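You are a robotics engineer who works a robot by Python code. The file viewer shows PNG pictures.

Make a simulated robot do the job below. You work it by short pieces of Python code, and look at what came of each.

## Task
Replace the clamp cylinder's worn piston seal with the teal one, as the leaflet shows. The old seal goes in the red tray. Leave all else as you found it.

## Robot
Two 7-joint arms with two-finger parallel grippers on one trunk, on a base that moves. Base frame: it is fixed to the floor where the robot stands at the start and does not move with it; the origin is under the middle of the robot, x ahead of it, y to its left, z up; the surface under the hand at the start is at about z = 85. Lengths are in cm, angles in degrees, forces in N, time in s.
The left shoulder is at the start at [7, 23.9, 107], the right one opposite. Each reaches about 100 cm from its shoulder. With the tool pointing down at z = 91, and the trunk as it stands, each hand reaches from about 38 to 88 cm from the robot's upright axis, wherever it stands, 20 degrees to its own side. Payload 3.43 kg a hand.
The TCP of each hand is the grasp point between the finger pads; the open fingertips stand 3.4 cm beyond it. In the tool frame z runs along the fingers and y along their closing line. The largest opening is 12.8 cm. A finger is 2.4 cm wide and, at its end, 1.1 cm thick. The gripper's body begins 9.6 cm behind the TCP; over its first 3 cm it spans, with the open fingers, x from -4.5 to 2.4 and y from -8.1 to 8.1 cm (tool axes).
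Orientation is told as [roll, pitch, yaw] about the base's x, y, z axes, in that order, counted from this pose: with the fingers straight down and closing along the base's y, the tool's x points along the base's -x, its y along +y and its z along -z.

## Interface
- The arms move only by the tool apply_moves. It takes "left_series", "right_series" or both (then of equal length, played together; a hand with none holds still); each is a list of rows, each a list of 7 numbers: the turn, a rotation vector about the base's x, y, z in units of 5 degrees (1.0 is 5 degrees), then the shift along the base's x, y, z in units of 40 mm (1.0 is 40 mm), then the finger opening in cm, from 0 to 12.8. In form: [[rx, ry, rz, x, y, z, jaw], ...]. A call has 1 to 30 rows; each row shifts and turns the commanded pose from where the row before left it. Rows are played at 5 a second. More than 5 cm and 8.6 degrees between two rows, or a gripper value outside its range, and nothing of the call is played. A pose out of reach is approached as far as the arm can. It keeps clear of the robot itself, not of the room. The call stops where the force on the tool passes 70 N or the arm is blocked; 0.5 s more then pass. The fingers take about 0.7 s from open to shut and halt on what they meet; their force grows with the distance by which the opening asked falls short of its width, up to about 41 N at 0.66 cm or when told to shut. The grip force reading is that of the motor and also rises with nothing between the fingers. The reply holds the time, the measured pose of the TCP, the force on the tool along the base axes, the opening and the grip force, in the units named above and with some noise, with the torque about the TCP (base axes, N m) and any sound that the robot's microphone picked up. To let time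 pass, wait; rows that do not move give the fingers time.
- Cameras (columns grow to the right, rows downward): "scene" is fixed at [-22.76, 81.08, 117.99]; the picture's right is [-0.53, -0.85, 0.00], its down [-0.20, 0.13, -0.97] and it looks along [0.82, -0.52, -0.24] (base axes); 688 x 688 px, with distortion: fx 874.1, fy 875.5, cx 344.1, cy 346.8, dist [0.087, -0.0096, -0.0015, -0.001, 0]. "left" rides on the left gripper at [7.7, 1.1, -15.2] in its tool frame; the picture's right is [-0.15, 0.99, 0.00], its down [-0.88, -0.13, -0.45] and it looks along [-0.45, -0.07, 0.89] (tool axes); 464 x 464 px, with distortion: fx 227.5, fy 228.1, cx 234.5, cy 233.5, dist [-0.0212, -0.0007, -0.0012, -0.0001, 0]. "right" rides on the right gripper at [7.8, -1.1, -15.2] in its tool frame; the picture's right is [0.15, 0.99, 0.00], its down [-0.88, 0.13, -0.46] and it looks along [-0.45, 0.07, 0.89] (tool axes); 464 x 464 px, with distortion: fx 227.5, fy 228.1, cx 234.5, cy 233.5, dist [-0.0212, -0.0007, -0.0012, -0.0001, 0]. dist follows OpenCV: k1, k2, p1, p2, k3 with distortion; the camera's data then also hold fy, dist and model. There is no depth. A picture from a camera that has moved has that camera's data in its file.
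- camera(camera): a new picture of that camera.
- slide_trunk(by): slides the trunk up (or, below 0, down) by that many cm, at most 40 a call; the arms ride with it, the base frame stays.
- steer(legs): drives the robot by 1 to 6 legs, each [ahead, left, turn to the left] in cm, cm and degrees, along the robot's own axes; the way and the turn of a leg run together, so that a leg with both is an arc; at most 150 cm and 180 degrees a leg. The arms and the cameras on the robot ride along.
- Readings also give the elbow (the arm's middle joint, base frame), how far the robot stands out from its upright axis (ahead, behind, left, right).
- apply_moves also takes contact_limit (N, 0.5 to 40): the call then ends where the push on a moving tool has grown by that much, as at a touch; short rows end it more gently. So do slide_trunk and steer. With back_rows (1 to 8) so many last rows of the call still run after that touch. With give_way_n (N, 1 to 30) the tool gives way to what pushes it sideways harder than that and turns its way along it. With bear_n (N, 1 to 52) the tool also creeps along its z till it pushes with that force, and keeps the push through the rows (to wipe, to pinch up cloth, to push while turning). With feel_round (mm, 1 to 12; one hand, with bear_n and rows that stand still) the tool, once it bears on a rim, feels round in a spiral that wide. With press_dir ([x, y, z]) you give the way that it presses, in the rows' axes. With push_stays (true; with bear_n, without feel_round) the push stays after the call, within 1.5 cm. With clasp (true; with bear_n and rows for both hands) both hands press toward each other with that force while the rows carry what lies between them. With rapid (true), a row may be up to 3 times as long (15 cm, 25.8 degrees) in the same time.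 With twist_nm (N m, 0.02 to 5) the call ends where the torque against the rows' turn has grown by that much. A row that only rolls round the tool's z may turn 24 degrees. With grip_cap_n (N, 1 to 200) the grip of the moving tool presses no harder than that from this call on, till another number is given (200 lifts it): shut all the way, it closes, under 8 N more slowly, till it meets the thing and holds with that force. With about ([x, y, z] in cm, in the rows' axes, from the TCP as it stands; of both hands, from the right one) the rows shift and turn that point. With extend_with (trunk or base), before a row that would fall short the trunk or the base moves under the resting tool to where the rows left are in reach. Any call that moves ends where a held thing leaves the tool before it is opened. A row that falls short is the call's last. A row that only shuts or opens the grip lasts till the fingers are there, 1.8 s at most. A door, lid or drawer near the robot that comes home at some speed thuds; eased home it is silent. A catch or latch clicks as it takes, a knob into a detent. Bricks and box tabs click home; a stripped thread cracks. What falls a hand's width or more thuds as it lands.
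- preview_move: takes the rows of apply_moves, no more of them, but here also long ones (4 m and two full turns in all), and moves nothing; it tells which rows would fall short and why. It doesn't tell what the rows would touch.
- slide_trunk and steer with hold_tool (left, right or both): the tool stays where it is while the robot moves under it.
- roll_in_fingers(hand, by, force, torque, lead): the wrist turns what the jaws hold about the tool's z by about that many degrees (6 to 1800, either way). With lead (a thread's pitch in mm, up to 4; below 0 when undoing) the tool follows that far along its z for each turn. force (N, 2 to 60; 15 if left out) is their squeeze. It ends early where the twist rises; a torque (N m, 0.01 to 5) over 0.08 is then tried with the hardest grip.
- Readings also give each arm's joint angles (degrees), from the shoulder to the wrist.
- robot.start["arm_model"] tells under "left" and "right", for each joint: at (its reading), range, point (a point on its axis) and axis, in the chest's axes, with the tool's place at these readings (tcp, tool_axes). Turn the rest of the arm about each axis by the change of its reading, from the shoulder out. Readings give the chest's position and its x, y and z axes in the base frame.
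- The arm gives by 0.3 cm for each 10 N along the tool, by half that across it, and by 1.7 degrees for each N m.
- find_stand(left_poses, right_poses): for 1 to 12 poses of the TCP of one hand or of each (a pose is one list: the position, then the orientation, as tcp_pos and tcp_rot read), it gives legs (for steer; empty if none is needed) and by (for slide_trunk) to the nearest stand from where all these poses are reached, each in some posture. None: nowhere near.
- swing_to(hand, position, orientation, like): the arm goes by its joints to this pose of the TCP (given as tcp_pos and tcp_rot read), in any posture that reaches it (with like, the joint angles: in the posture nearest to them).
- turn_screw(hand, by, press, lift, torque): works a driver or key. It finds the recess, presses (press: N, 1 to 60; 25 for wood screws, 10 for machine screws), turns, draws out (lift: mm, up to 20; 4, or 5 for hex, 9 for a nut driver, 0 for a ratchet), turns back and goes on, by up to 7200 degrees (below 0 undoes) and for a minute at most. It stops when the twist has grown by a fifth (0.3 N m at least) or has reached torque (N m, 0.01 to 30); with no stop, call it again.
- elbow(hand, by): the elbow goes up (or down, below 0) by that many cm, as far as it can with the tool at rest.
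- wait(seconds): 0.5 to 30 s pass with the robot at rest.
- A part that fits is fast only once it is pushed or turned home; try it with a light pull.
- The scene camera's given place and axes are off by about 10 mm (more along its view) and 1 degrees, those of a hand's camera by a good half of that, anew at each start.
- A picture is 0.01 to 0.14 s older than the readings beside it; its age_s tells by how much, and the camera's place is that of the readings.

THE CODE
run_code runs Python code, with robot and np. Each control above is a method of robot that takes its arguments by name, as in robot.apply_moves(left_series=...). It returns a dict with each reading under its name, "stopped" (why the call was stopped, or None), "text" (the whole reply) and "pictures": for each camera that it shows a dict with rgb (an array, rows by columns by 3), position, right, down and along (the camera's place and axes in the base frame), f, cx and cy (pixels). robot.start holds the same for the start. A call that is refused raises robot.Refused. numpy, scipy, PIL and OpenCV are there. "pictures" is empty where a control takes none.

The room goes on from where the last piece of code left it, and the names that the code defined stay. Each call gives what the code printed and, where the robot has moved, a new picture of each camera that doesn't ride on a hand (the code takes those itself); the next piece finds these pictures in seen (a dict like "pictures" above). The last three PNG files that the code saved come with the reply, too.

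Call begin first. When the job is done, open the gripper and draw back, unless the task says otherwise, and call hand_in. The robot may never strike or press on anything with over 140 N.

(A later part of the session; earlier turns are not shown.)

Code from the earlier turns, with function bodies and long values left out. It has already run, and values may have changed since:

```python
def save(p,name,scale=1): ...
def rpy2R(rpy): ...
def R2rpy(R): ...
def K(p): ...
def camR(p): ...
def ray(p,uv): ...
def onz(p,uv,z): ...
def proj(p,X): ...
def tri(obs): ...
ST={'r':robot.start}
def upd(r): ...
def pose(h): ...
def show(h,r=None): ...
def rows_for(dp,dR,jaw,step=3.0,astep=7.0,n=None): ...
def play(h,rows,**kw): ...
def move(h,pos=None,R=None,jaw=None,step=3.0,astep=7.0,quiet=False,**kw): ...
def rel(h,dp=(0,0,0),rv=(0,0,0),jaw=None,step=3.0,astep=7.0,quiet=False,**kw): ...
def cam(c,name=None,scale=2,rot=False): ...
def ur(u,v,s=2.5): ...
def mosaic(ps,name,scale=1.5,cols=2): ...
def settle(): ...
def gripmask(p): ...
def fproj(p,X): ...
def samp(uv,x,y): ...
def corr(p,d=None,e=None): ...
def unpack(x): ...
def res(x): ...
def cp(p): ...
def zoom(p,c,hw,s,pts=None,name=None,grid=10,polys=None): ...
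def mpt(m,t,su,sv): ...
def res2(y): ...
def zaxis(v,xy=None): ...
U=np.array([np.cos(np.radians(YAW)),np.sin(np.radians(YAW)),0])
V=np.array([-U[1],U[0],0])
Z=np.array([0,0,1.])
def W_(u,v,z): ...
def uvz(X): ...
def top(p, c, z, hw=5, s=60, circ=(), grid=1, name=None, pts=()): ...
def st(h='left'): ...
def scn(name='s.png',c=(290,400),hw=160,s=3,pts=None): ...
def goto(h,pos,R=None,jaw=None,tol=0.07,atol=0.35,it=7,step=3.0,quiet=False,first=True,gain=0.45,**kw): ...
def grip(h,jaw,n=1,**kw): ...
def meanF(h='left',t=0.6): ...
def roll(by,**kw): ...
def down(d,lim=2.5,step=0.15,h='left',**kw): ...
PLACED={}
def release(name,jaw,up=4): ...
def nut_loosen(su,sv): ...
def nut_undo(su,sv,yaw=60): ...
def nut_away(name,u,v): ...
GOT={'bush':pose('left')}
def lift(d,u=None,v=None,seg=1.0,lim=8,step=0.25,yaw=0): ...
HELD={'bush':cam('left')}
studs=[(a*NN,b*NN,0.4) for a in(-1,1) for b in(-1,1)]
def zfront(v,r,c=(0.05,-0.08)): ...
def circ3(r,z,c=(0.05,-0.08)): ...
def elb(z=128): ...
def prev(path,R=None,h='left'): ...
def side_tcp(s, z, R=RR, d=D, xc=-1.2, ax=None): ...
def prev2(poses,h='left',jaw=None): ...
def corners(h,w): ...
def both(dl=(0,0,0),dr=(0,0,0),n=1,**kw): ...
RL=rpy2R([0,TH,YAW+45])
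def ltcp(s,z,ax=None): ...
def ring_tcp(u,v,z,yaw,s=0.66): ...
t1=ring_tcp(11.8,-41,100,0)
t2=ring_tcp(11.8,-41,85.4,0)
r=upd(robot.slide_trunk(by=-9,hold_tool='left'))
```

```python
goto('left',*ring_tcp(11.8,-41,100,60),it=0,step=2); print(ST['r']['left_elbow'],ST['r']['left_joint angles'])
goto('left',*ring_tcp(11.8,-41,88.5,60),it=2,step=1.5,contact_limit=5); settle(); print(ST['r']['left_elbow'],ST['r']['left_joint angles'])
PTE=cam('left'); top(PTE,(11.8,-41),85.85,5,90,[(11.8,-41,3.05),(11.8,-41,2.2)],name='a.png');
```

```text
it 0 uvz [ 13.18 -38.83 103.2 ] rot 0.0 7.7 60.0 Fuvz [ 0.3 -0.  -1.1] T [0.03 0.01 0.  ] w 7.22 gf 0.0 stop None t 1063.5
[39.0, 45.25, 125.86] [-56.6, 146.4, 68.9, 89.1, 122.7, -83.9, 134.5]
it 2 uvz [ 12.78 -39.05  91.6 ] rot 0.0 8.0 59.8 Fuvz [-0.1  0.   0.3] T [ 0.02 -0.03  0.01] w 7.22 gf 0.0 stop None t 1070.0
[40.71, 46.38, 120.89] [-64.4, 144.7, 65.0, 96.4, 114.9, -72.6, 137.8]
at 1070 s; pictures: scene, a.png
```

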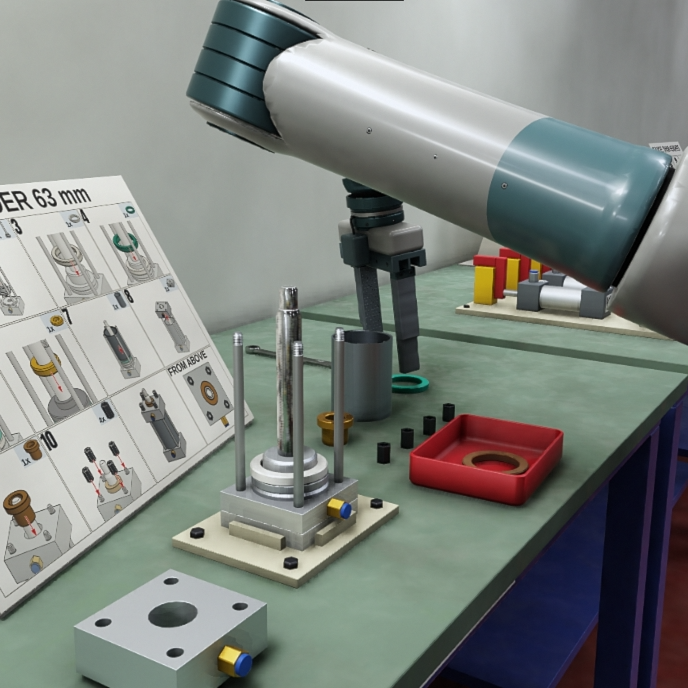

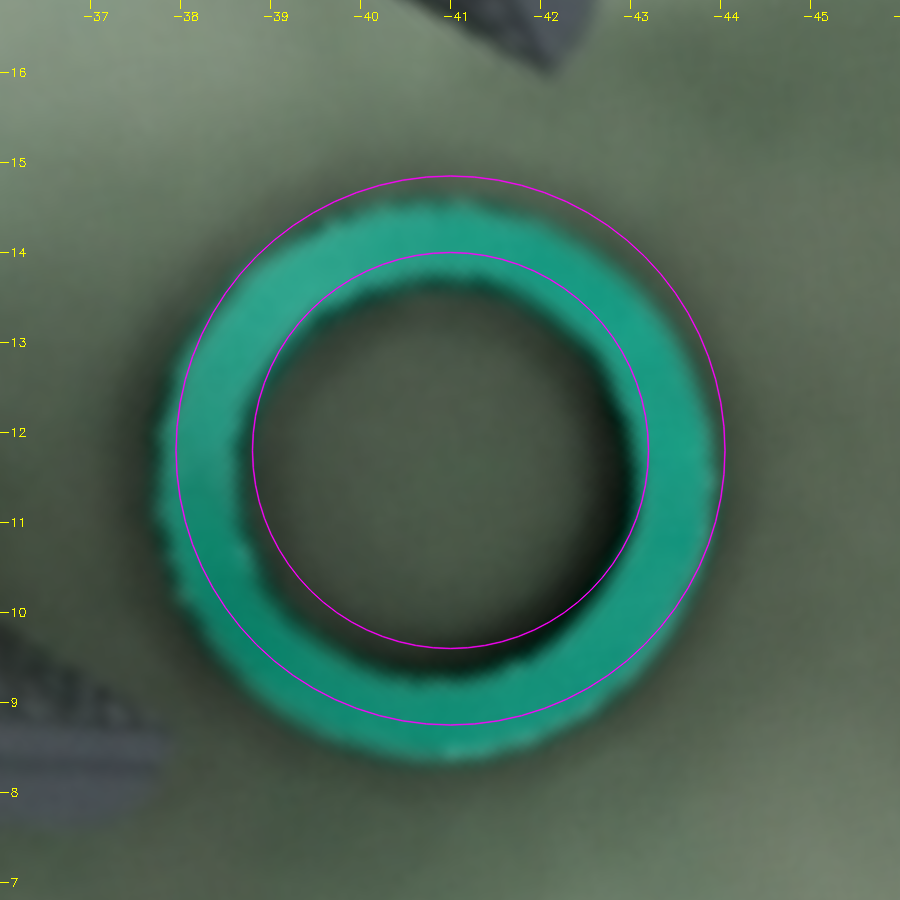

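```python
goto('left',*ring_tcp(11.46,-40.84,86.3,60,s=0.68),step=0.7,contact_limit=4)
r=down(1.3,lim=2.0,step=0.1)
print([uvz(c) for c in corners('left',7.2)])
print(ST['r']['left_elbow'],ST['r']['left_joint angles'])
grip('left',0,3,grip_cap_n=15); print(meanF())
GOT['teal']=pose('left')
p=cam('left'); a=zoom(p,(238,190),55,6)
r=lift(2,seg=1,lim=3)
p=cam('left'); b=zoom(p,(238,190),55,6); c=zoom(HELD['seal'],(238,190),55,6)
mosaic([a,b,c],'a.png',1,3)
scn('b.png',(400,370),50,9);
```

```text
it 7 uvz [ 12.7  -38.81  89.46] rot 0.0 7.7 60.0 Fuvz [-0.2 -0.6 -0.1] T [-0.   -0.03 -0.02] w 7.22 gf 0.0 stop None t 1076.0
left pos [62.49, 17.87, 88.45] rot [0.0, 7.7, 84.5] F [-0.1, 0.6, -0.4] T [-0.01, 0.0, -0.01] w 7.22 gf 0.1 stop stopped in row 13 (left hand): the force on the tool changed by as much as was asked; the commanded pose now lies on the row's line, as far along as the tool got t 1079.1
[array([ 16.22, -40.01,  84.92]), array([ 10.  , -36.4 ,  84.92]), array([ 15.03, -42.07,  85.24]), array([  8.8 , -38.45,  85.24])]
[40.93, 46.02, 120.84] [-64.1, 145.4, 59.9, 97.7, 115.1, -67.7, 137.3]
uvz [ 12.55 -38.74  88.67] rot -0.3 7.8 59.8 Fuvz [ 0.3 -0.   0.1] T [-0.02 -0.    0.01] w 5.88 gf 12.9 stop None t 1081.0
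[0.05 0.04 0.13]
uvz [ 12.62 -38.78  89.63] rot -0.4 8.0 60.0 Fuvz [-0.5  0.3  0. ] T [-0.   -0.03 -0.01] w 5.88 gf 11.9 stop None t 1082.8
uvz [ 12.56 -38.73  90.49] rot -0.4 8.0 59.9 Fuvz [0.5 0.6 0.5] T [-0.01 -0.    0.01] w 5.88 gf 12.9 stop None t 1084.5
uvz [ 12.56 -38.62  90.65] rot -0.4 8.0 59.9 Fuvz [-0.8  0.5 -0.4] T [ 0.   -0.01  0.02] w 5.88 gf 12.3 stop None t 1085.3
at 1085 s; pictures: scene, a.png, b.png
```

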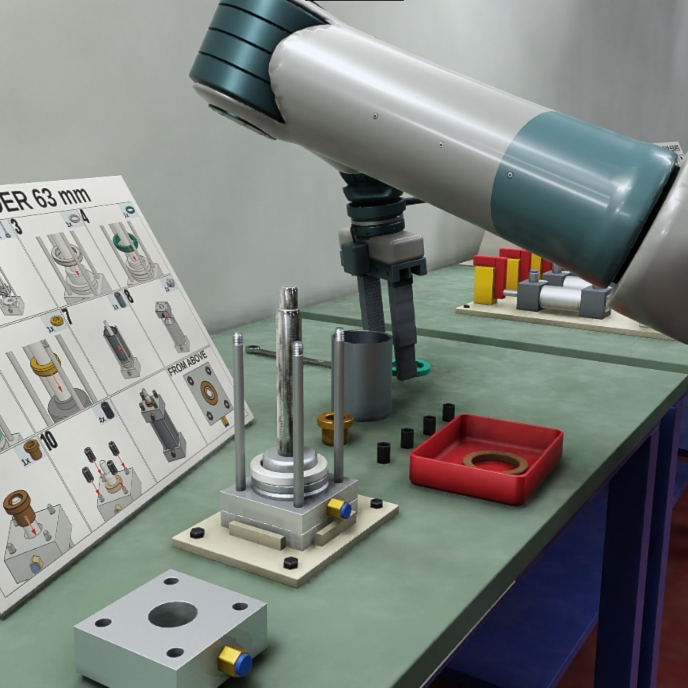

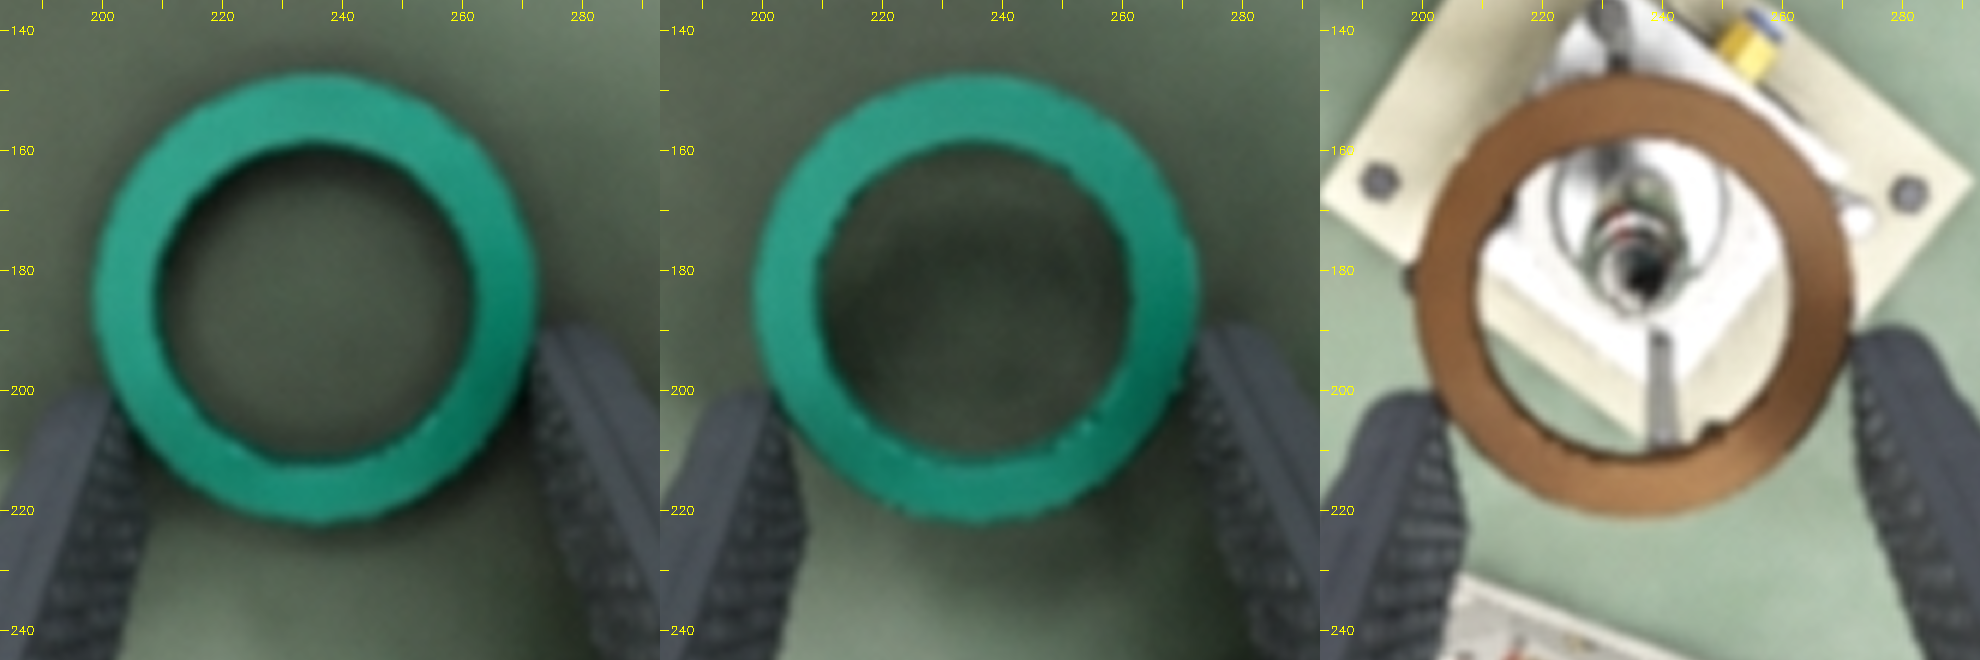

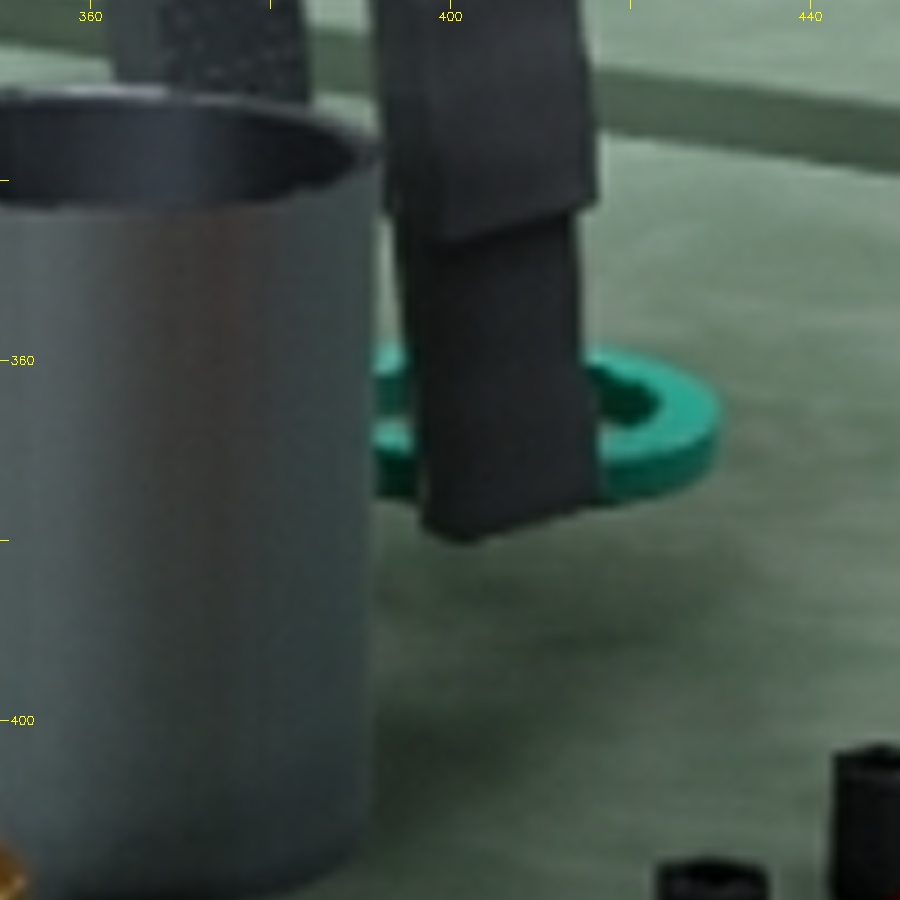

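```python
goto('left',*ring_tcp(11.46,-40.84,100,60),it=0,step=2,quiet=True)
goto('left',*ring_tcp(8,-22,108,50),it=0,step=2,quiet=True)
TS=W_(1.78,1.68,0)
goto('left',TS+110.5*Z,RL,it=3,step=2); print(ST['r']['left_elbow'])
goto('left',TS+106*Z,RL,step=0.7,contact_limit=3)
if not ST['r']['stopped']: goto('left',TS+104*Z,RL,step=0.4,it=3,contact_limit=3)
if not ST['r']['stopped']: goto('left',TS+100*Z,RL,step=0.5,it=3,contact_limit=3)
if not ST['r']['stopped']: goto('left',TS+95.8*Z,RL,step=0.5,contact_limit=3)
settle()
p=cam('left'); zt=pose('left')[0][2]-88.67+85.8
mosaic([top(p,(0,0),zt,4,90,[(0.1,0,3.1),(0.1,0,2.25)]),top(p,(0,0),91.6,4,90,[(0.1,0,2.1),(0.1,0,1.0)])],'a.png',1)
scn('b.png',(290,455),60,8);
```

```text
it 3 uvz [  1.68   1.74 110.43] rot 0.0 8.0 45.1 Fuvz [-0.3 -0.4  0.2] T [-0.01  0.03  0.03] w 5.88 gf 12.4 stop None t 1096.7
[8.61, 64.9, 118.34]
it 1 uvz [  1.81   1.73 106.08] rot 0.1 8.0 45.1 Fuvz [-0.9  0.4  0.4] T [-0.01 -0.02 -0.01] w 5.88 gf 12.7 stop None t 1099.6
it 3 uvz [  1.73   1.63 104.07] rot -0.1 8.0 44.6 Fuvz [ 0.6 -0.5  0. ] T [0.01 0.   0.  ] w 5.88 gf 12.1 stop None t 1102.9
it 3 uvz [ 1.72  1.69 99.97] rot 0.1 8.1 45.0 Fuvz [-0.1 -0.3 -0.1] T [0.03 0.01 0.  ] w 5.88 gf 11.8 stop None t 1106.7
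it 7 uvz [ 1.67  1.72 95.84] rot 0.0 8.2 44.9 Fuvz [-0.5 -0.9 -0.1] T [ 0.01 -0.02 -0.03] w 5.88 gf 12.7 stop None t 1114.0
at 1115 s; pictures: scene, a.png, b.png
```

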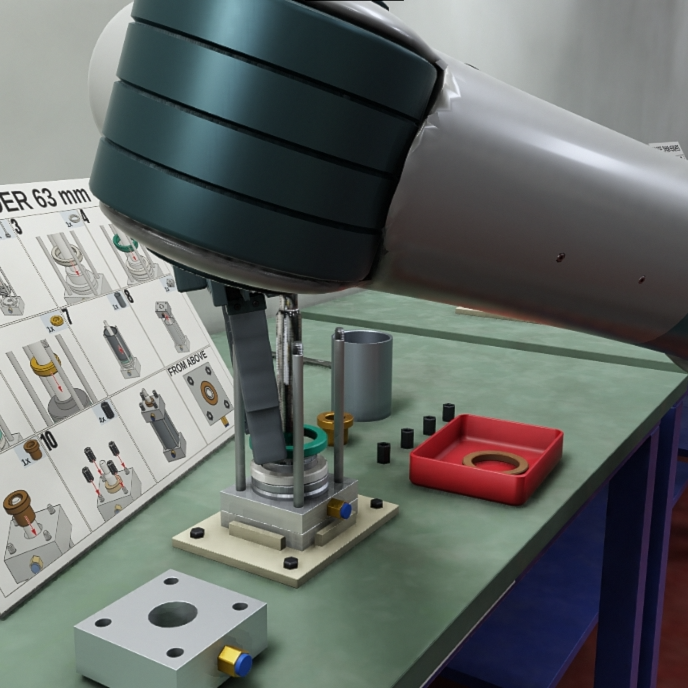

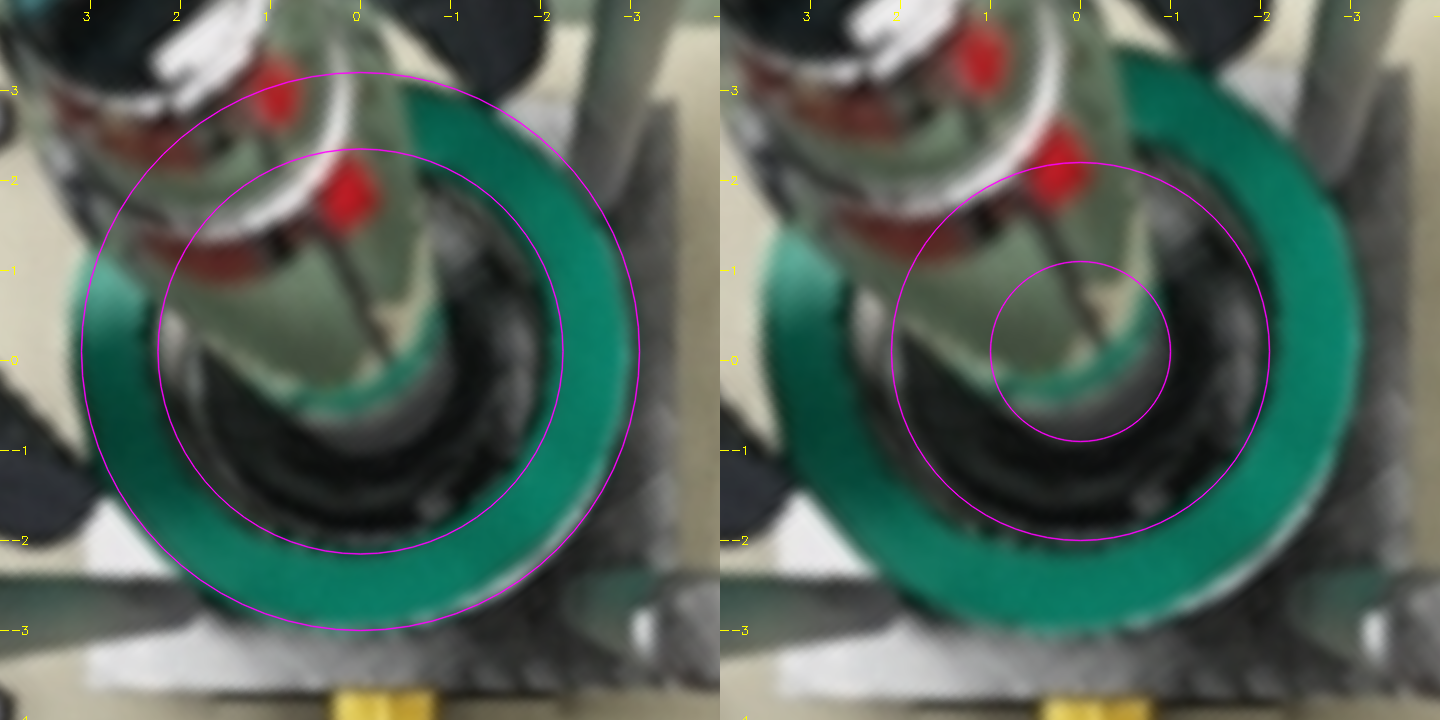

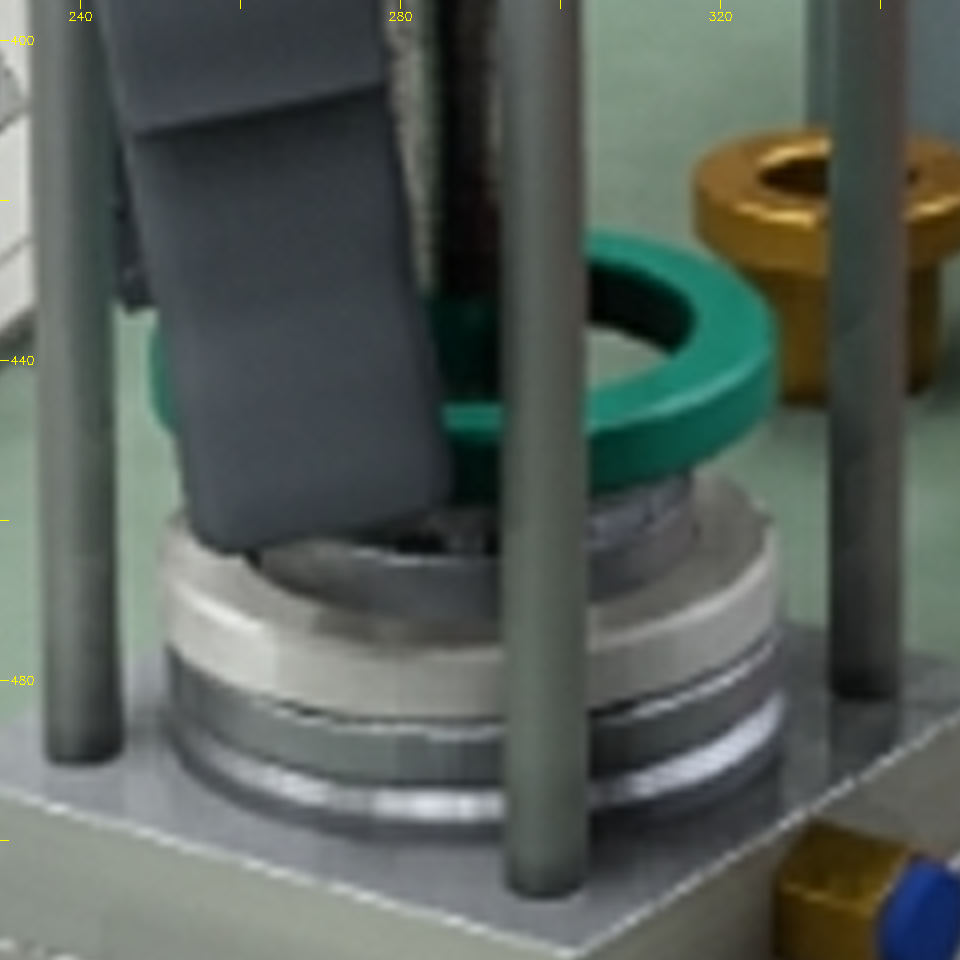

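```python
goto('left',W_(1.66,1.6,95.6),RL,step=0.2,contact_limit=3,it=4)
r=down(1.4,lim=3,step=0.1); print(meanF()); st()
scn('b.png',(290,455),60,8);
```

```text
it 4 uvz [ 1.7   1.38 95.58] rot -0.1 7.8 45.0 Fuvz [ 0.3 -0.5  0.6] T [ 0.02  0.04 -0.01] w 5.88 gf 12.3 stop None t 1117.4
left pos [35.66, 49.92, 94.81] rot [0.2, 8.0, 69.4] F [0.0, -0.7, -0.6] T [-0.01, 0.0, -0.03] w 5.82 gf 12.4 stop stopped in row 10 (left hand): the force on the tool changed by as much as was asked; the commanded pose now lies on the row's line, as far along as the tool got t 1120.0
[-0.46  0.02 -0.32]
uvz [ 1.74  1.48 94.82] rot 0.2 8.1 44.8 Fuvz [-0.5 -0.1  0.3] T [ 0.01 -0.   -0.01] w 5.82 gf 12.5 stop None t 1120.6
at 1121 s; pictures: scene, b.png
```

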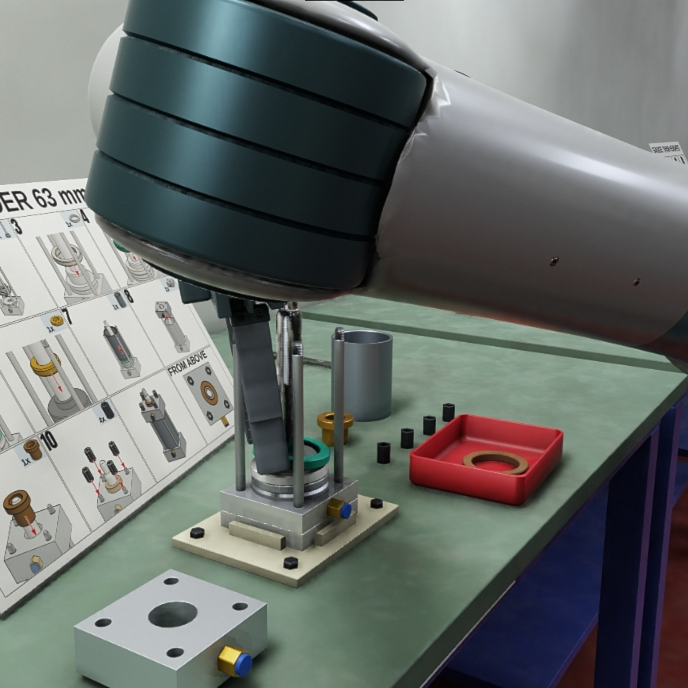

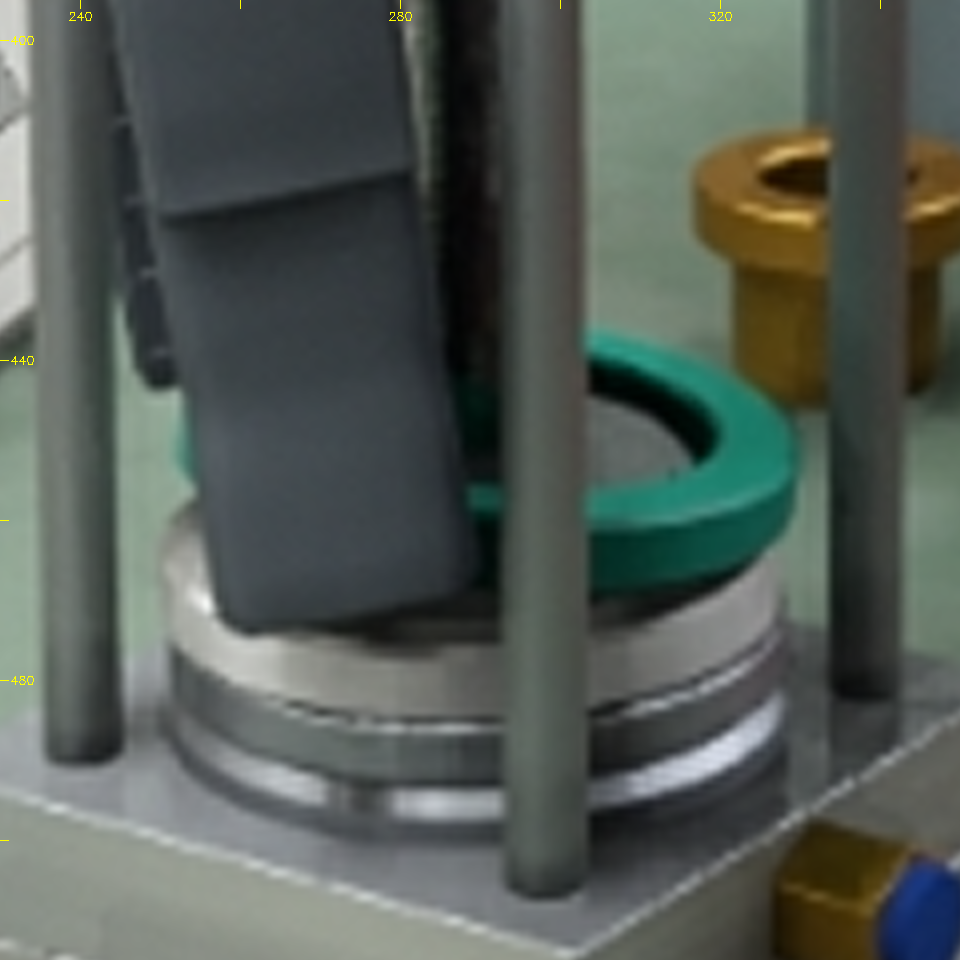

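```python
for i in range(4):
    p=uvz(pose('left')[0]); e=np.array([1.82-p[0],1.72-p[1]])
    if np.linalg.norm(e)<0.07: break
    rel('left',0.5*(e[0]*U+e[1]*V),quiet=True,contact_limit=4); st()
r=down(0.5,lim=3,step=0.1); print(meanF()); st()
scn('b.png',(290,455),60,8);
p=cam('left'); top(p,(0,0),91.75,4,90,[(0.1,0,3.1),(0.1,0,2.25)],name='a.png');
```

```text
uvz [ 1.74  1.49 94.82] rot 0.2 8.1 44.8 Fuvz [ 0.4  0.1 -0.4] T [0.02 0.05 0.  ] w 5.82 gf 12.1 stop None t 1121.1
uvz [ 1.82  1.59 94.83] rot 0.2 8.1 44.8 Fuvz [ 0.6  0.3 -0.7] T [-0.03  0.03 -0.02] w 5.82 gf 12.3 stop None t 1121.7
uvz [ 1.84  1.61 94.83] rot 0.2 8.1 44.8 Fuvz [-0.8 -1.5 -0.1] T [-0.05  0.06  0.  ] w 5.82 gf 12.1 stop None t 1122.1
uvz [ 1.86  1.72 94.91] rot 0.2 7.8 45.3 Fuvz [ 0.  -1.9 -0.5] T [-0.01  0.    0.02] w 5.81 gf 11.9 stop None t 1122.8
uvz [ 1.69  1.79 94.44] rot 0.1 8.0 45.3 Fuvz [ 0.6 -0.8  0.7] T [-0.02 -0.01  0.01] w 5.8 gf 12.4 stop None t 1124.3
[ 0.73 -0.33  0.18]
uvz [ 1.67  1.79 94.42] rot 0.0 7.6 45.2 Fuvz [0.6 0.9 0.3] T [-0.01 -0.    0.01] w 5.8 gf 12.5 stop None t 1124.9
at 1125 s; pictures: scene, b.png, a.png
```

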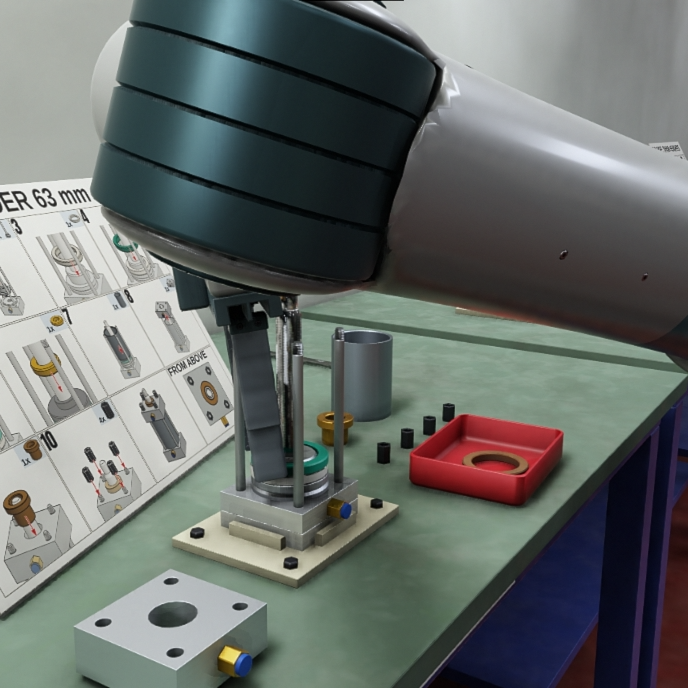

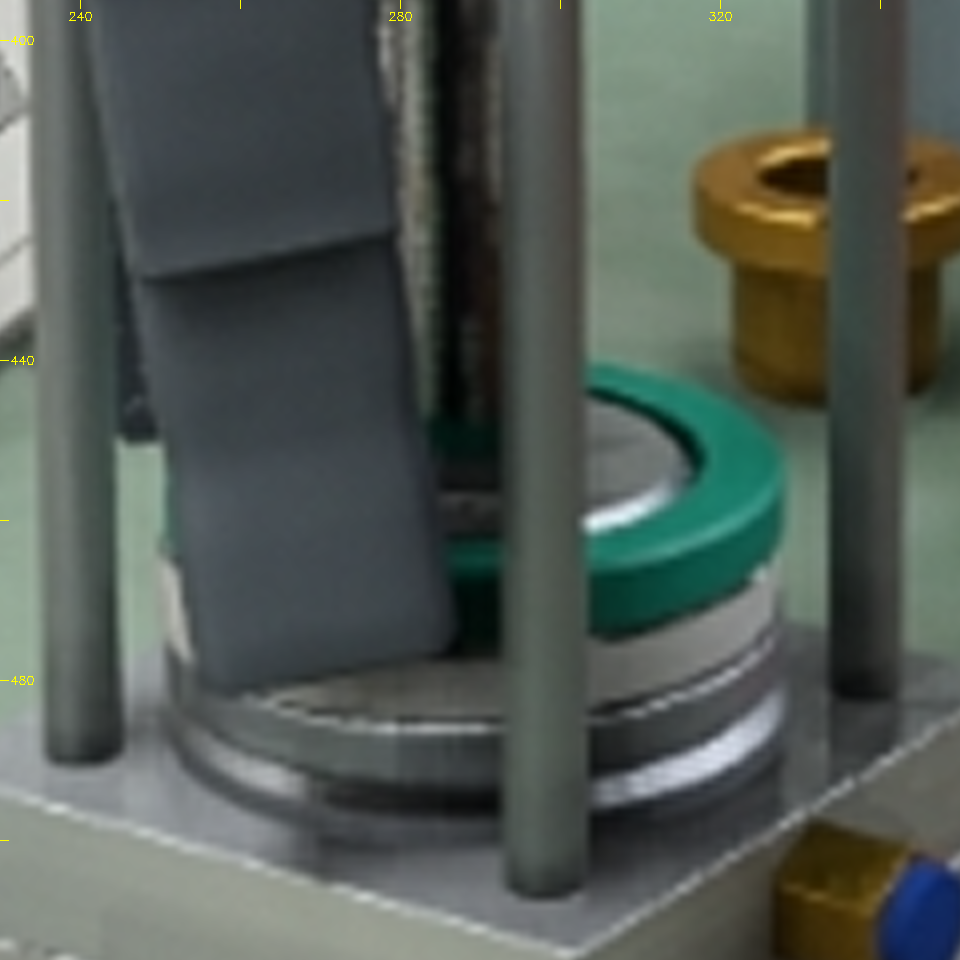

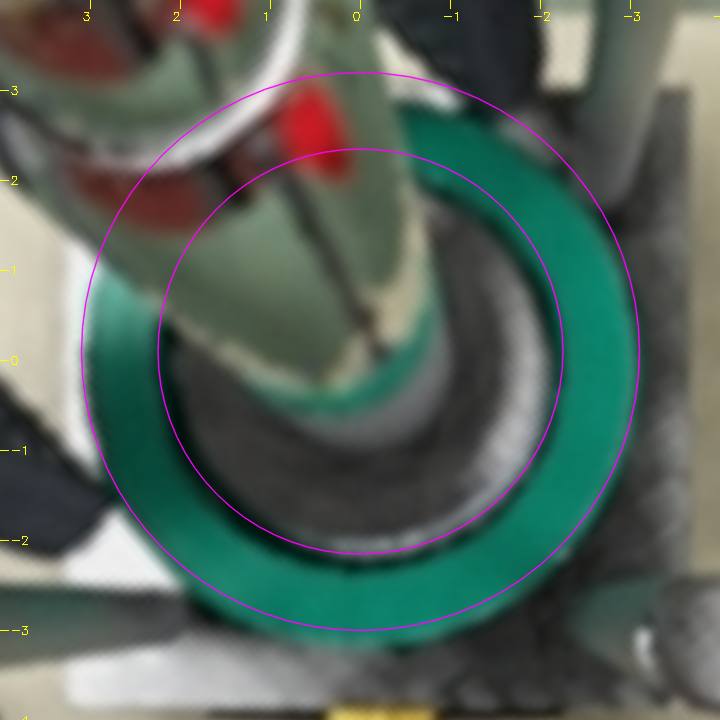

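```python
r=down(0.3,lim=4,step=0.1); print(meanF()); st()
grip('left',7.2,2)
r=lift(16,1.85,1.8,seg=2.0,lim=4,step=0.5)
elb(130)
goto('left',W_(7.7,-1.1,111),0,jaw=12.8,it=0,quiet=True); settle()
PT5=cam('left')
mosaic([top(PT5,(0,0),91.73,5,70,[(0,0,3.1),(0,0,2.2)]),top(PT5,(0,0),101.8,5,70,studs)],'a.png',1)
scn('b.png',(290,465),55,9);
```

```text
left pos [35.49, 50.18, 94.4] rot [0.0, 7.6, 69.8] F [0.9, 0.2, 1.1] T [-0.03, -0.01, 0.03] w 5.8 gf 11.4 stop stopped in row 3 (left hand): the force on the tool changed by as much as was asked; the commanded pose now lies on the row's line, as far along as the tool got t 1126.3
[ 0.48 -0.74 -0.03]
uvz [ 1.67  1.79 94.4 ] rot 0.0 7.6 45.2 Fuvz [ 0.2 -0.8  0.7] T [-0.03 -0.03  0.  ] w 5.8 gf 12.1 stop None t 1126.9
uvz [ 1.75  1.78 94.37] rot 0.2 7.8 45.0 Fuvz [-0.9  0.4  0.5] T [ 0.03  0.01 -0.03] w 7.19 gf 0.0 stop None t 1127.8
uvz [ 1.72  1.82 96.33] rot 0.2 7.8 45.0 Fuvz [0.2 0.7 0.6] T [ 0.01 -0.   -0.02] w 7.19 gf 0.1 stop None t 1129.3
uvz [ 1.77  1.73 98.36] rot 0.2 7.8 45.0 Fuvz [-0.3  1.7  0.5] T [-0.   -0.01  0.  ] w 7.19 gf 0.1 stop None t 1130.8
uvz [  1.8    1.79 100.39] rot 0.2 7.8 45.0 Fuvz [-0.7 -0.   0.5] T [-0.    0.02  0.03] w 7.19 gf 0.0 stop None t 1132.5
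uvz [  1.8    1.71 102.35] rot 0.2 7.8 45.0 Fuvz [ 0.1 -0.7 -0.6] T [-0.02  0.01 -0.01] w 7.19 gf 0.1 stop None t 1134.2
uvz [  1.69   1.88 104.32] rot 0.2 7.8 45.0 Fuvz [-0.1  0.5 -0.7] T [ 0.    0.   -0.01] w 7.19 gf 0.2 stop None t 1135.7
uvz [  1.91   1.77 106.31] rot 0.2 7.8 45.0 Fuvz [0.7 0.4 0.3] T [-0.    0.01  0.01] w 7.19 gf 0.1 stop None t 1137.1
uvz [  1.85   1.87 108.29] rot 0.2 7.8 45.0 Fuvz [ 0.2 -0.3 -0.2] T [ 0.03 -0.   -0.03] w 7.19 gf 0.1 stop None t 1138.6
uvz [  1.82   1.8  110.26] rot 0.2 7.8 45.0 Fuvz [ 0.7 -0.3  0.6] T [-0.01  0.   -0.02] w 7.19 gf 0.1 stop None t 1140.2
elbow [3.52, 59.61, 130.01] [16.2, 124.3, -1.5, 109.6, 134.3, -94.1, 85.4]
at 1144 s; pictures: scene, a.png, b.png
```

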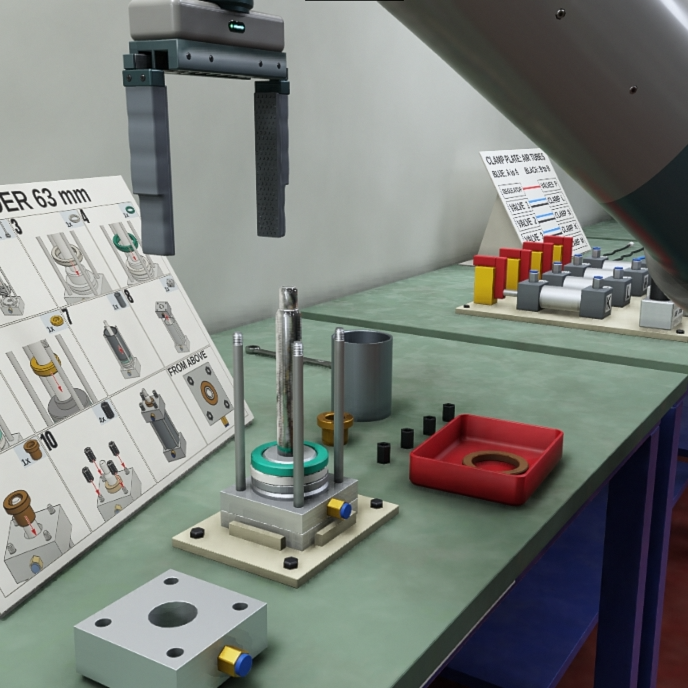

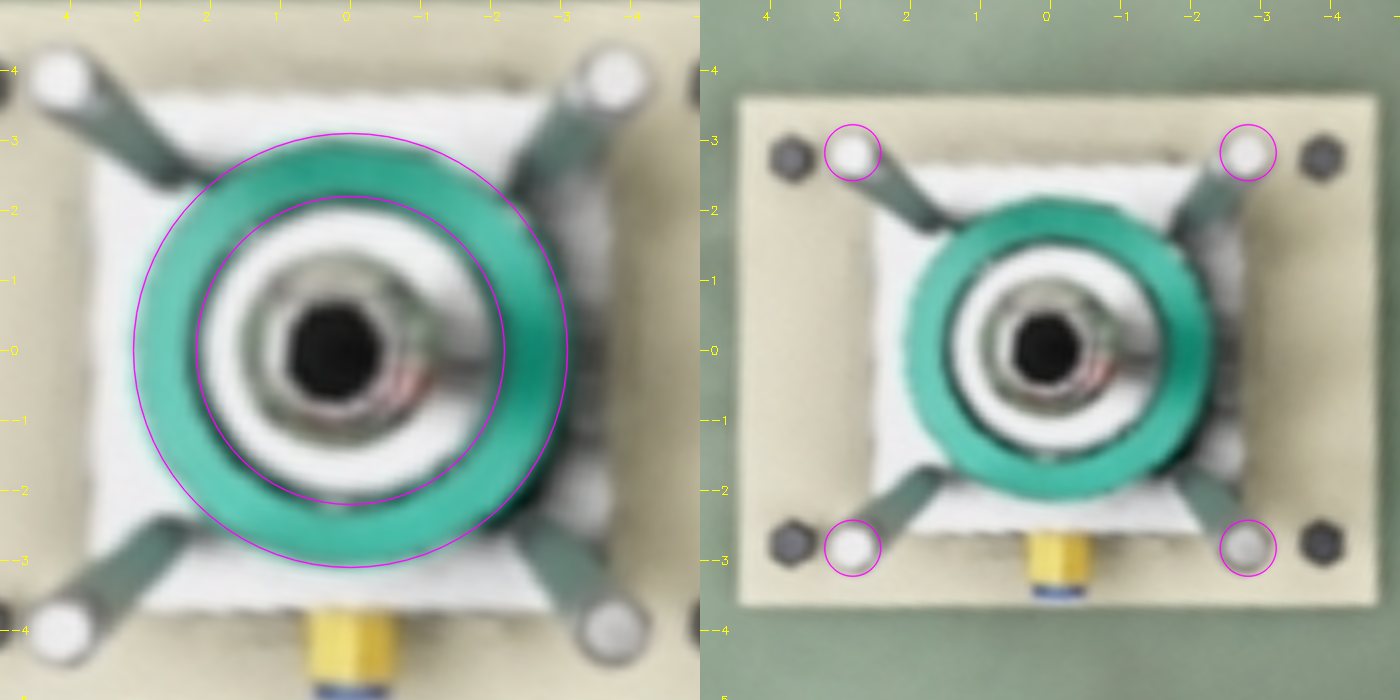

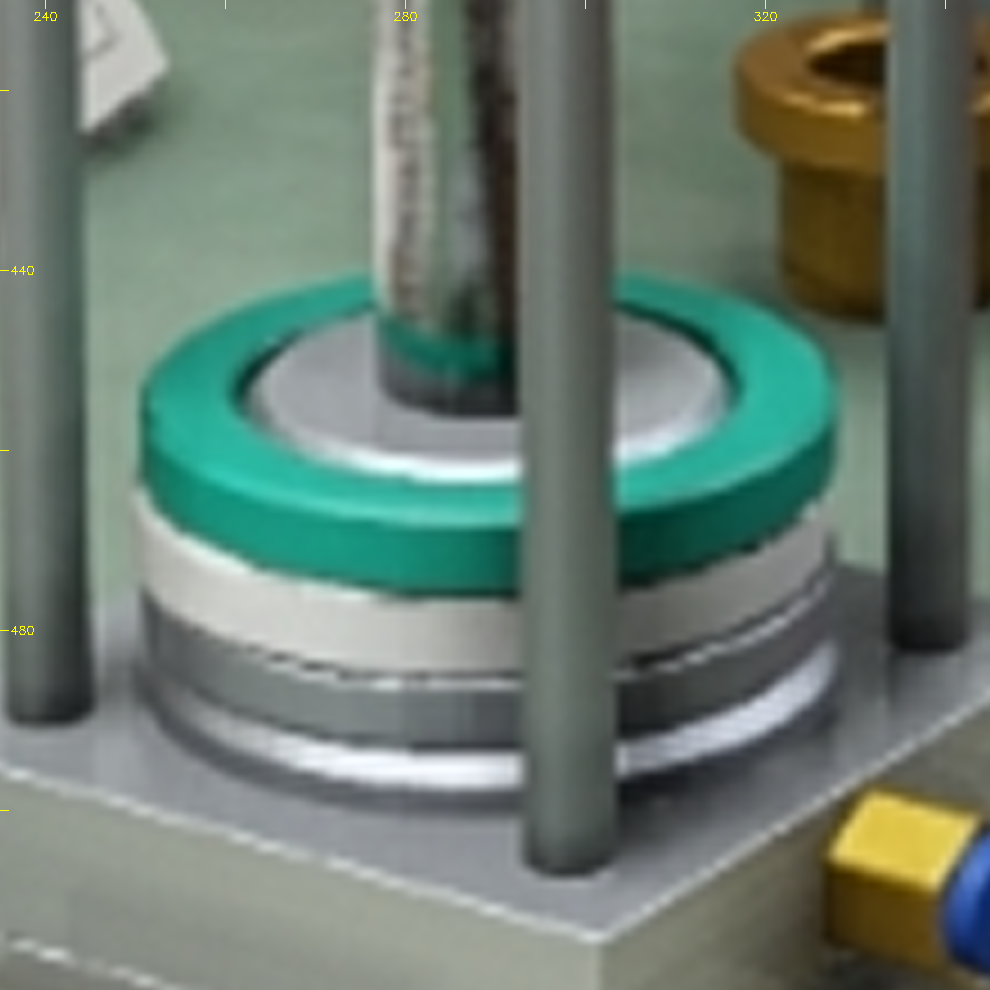

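```python
def fetch_hover(name,jaw,hz=2.5,ztop=None,circ=(),zsafe=111):
    X,R=PLACED[name]; p0=uvz(pose('left')[0])
    if p0[2]<zsafe-1: goto('left',W_(p0[0],p0[1],zsafe),0,it=0,quiet=True)
    goto('left',np.r_[X[:2],zsafe],0,jaw=jaw,it=0,quiet=True)
    goto('left',X+hz*Z,0,it=3); settle()
    p=cam('left'); c=uvz(X)
    return top(p,c[:2],ztop,5,70,[(c[0],c[1],r) for r in circ],name='a.png')
def fetch_grip(name,du=0,dv=0,dz=0,cap=20):
    X,R=PLACED[name]
    goto('left',X+du*U+dv*V+dz*Z,0,step=0.5,contact_limit=4,tol=0.05)
    grip('left',0,3,grip_cap_n=cap); print(meanF()); GOT[name+'2']=pose('left')
fetch_hover('disc',4.6,2.0,86.7,(1.6,1.05));
```

```text
it 3 uvz [-6.89 30.96 91.37] rot 0.0 -0.1 0.1 Fuvz [-0.1  0.4  0.2] T [-0.    0.01 -0.03] w 4.61 gf 0.1 stop None t 1151.4
at 1152 s; pictures: scene, a.png
```

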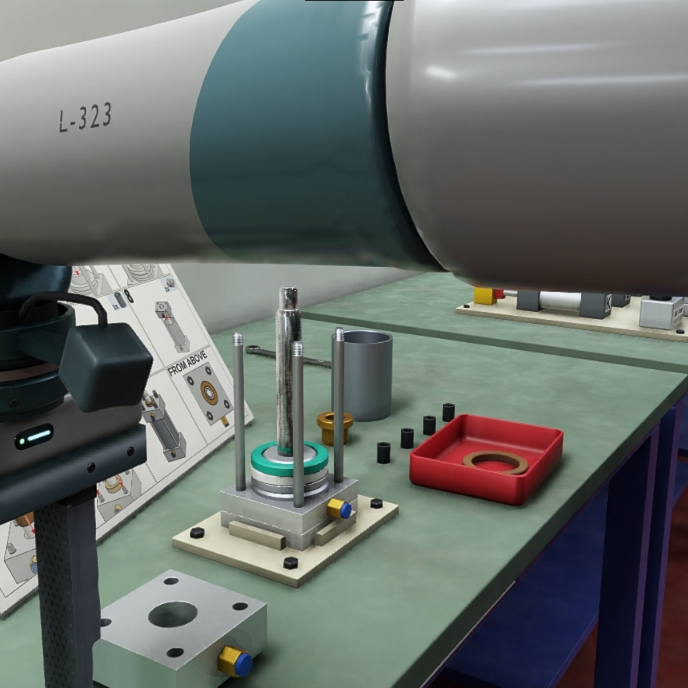

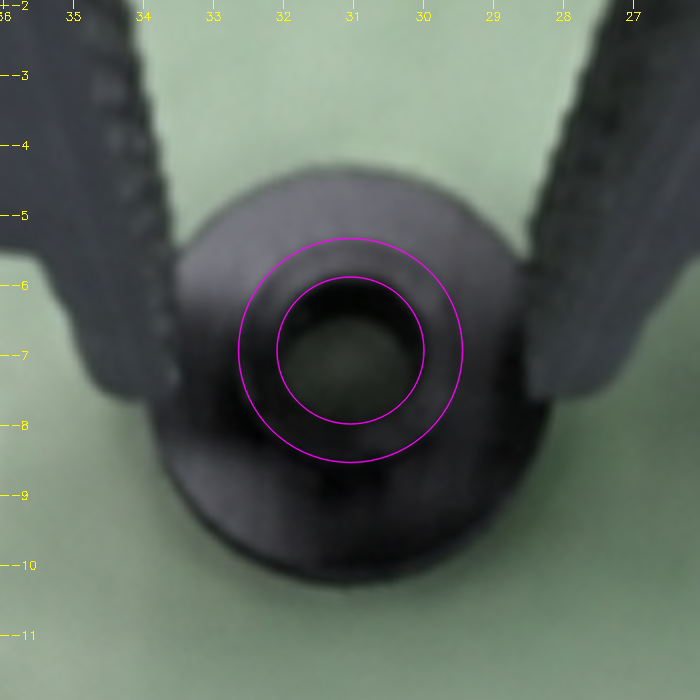

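```python
fetch_grip('disc',cap=200)
X=pose('left')[0]
rel('left',(0,0,3),step=1,quiet=True)
goto('left',np.r_[X[:2],112],0,it=0,quiet=True)
goto('left',W_(0.03,0.02,112),0,it=1,quiet=True); elb(130)
goto('left',W_(0.03,0.02,110),0,tol=0.05); settle()
p=cam('left'); mosaic([zoom(p,(238,205),50,7),zoom(HELD['disc'],(238,205),50,7)],'a.png',1)
scn('b.png',(290,290),60,8);
```

```text
it 7 uvz [-6.89 31.08 89.36] rot -0.2 0.0 0.1 Fuvz [-0.5 -0.2  0.2] T [ 0.01 -0.02 -0.01] w 4.61 gf 0.0 stop None t 1157.2
uvz [-6.86 31.06 89.34] rot -0.2 0.1 0.1 Fuvz [-0.6 -0.2  0.7] T [-0.02 -0.02  0.  ] w 3.09 gf 40.7 stop None t 1158.2
[-0.09  0.13  0.04]
it 7 uvz [  0.11   0.02 109.96] rot 0.1 -0.1 0.1 Fuvz [-0.4  1.  -1.5] T [-0.03 -0.01  0.  ] w 3.09 gf 41.5 stop None t 1170.0
at 1171 s; pictures: scene, a.png, b.png
```

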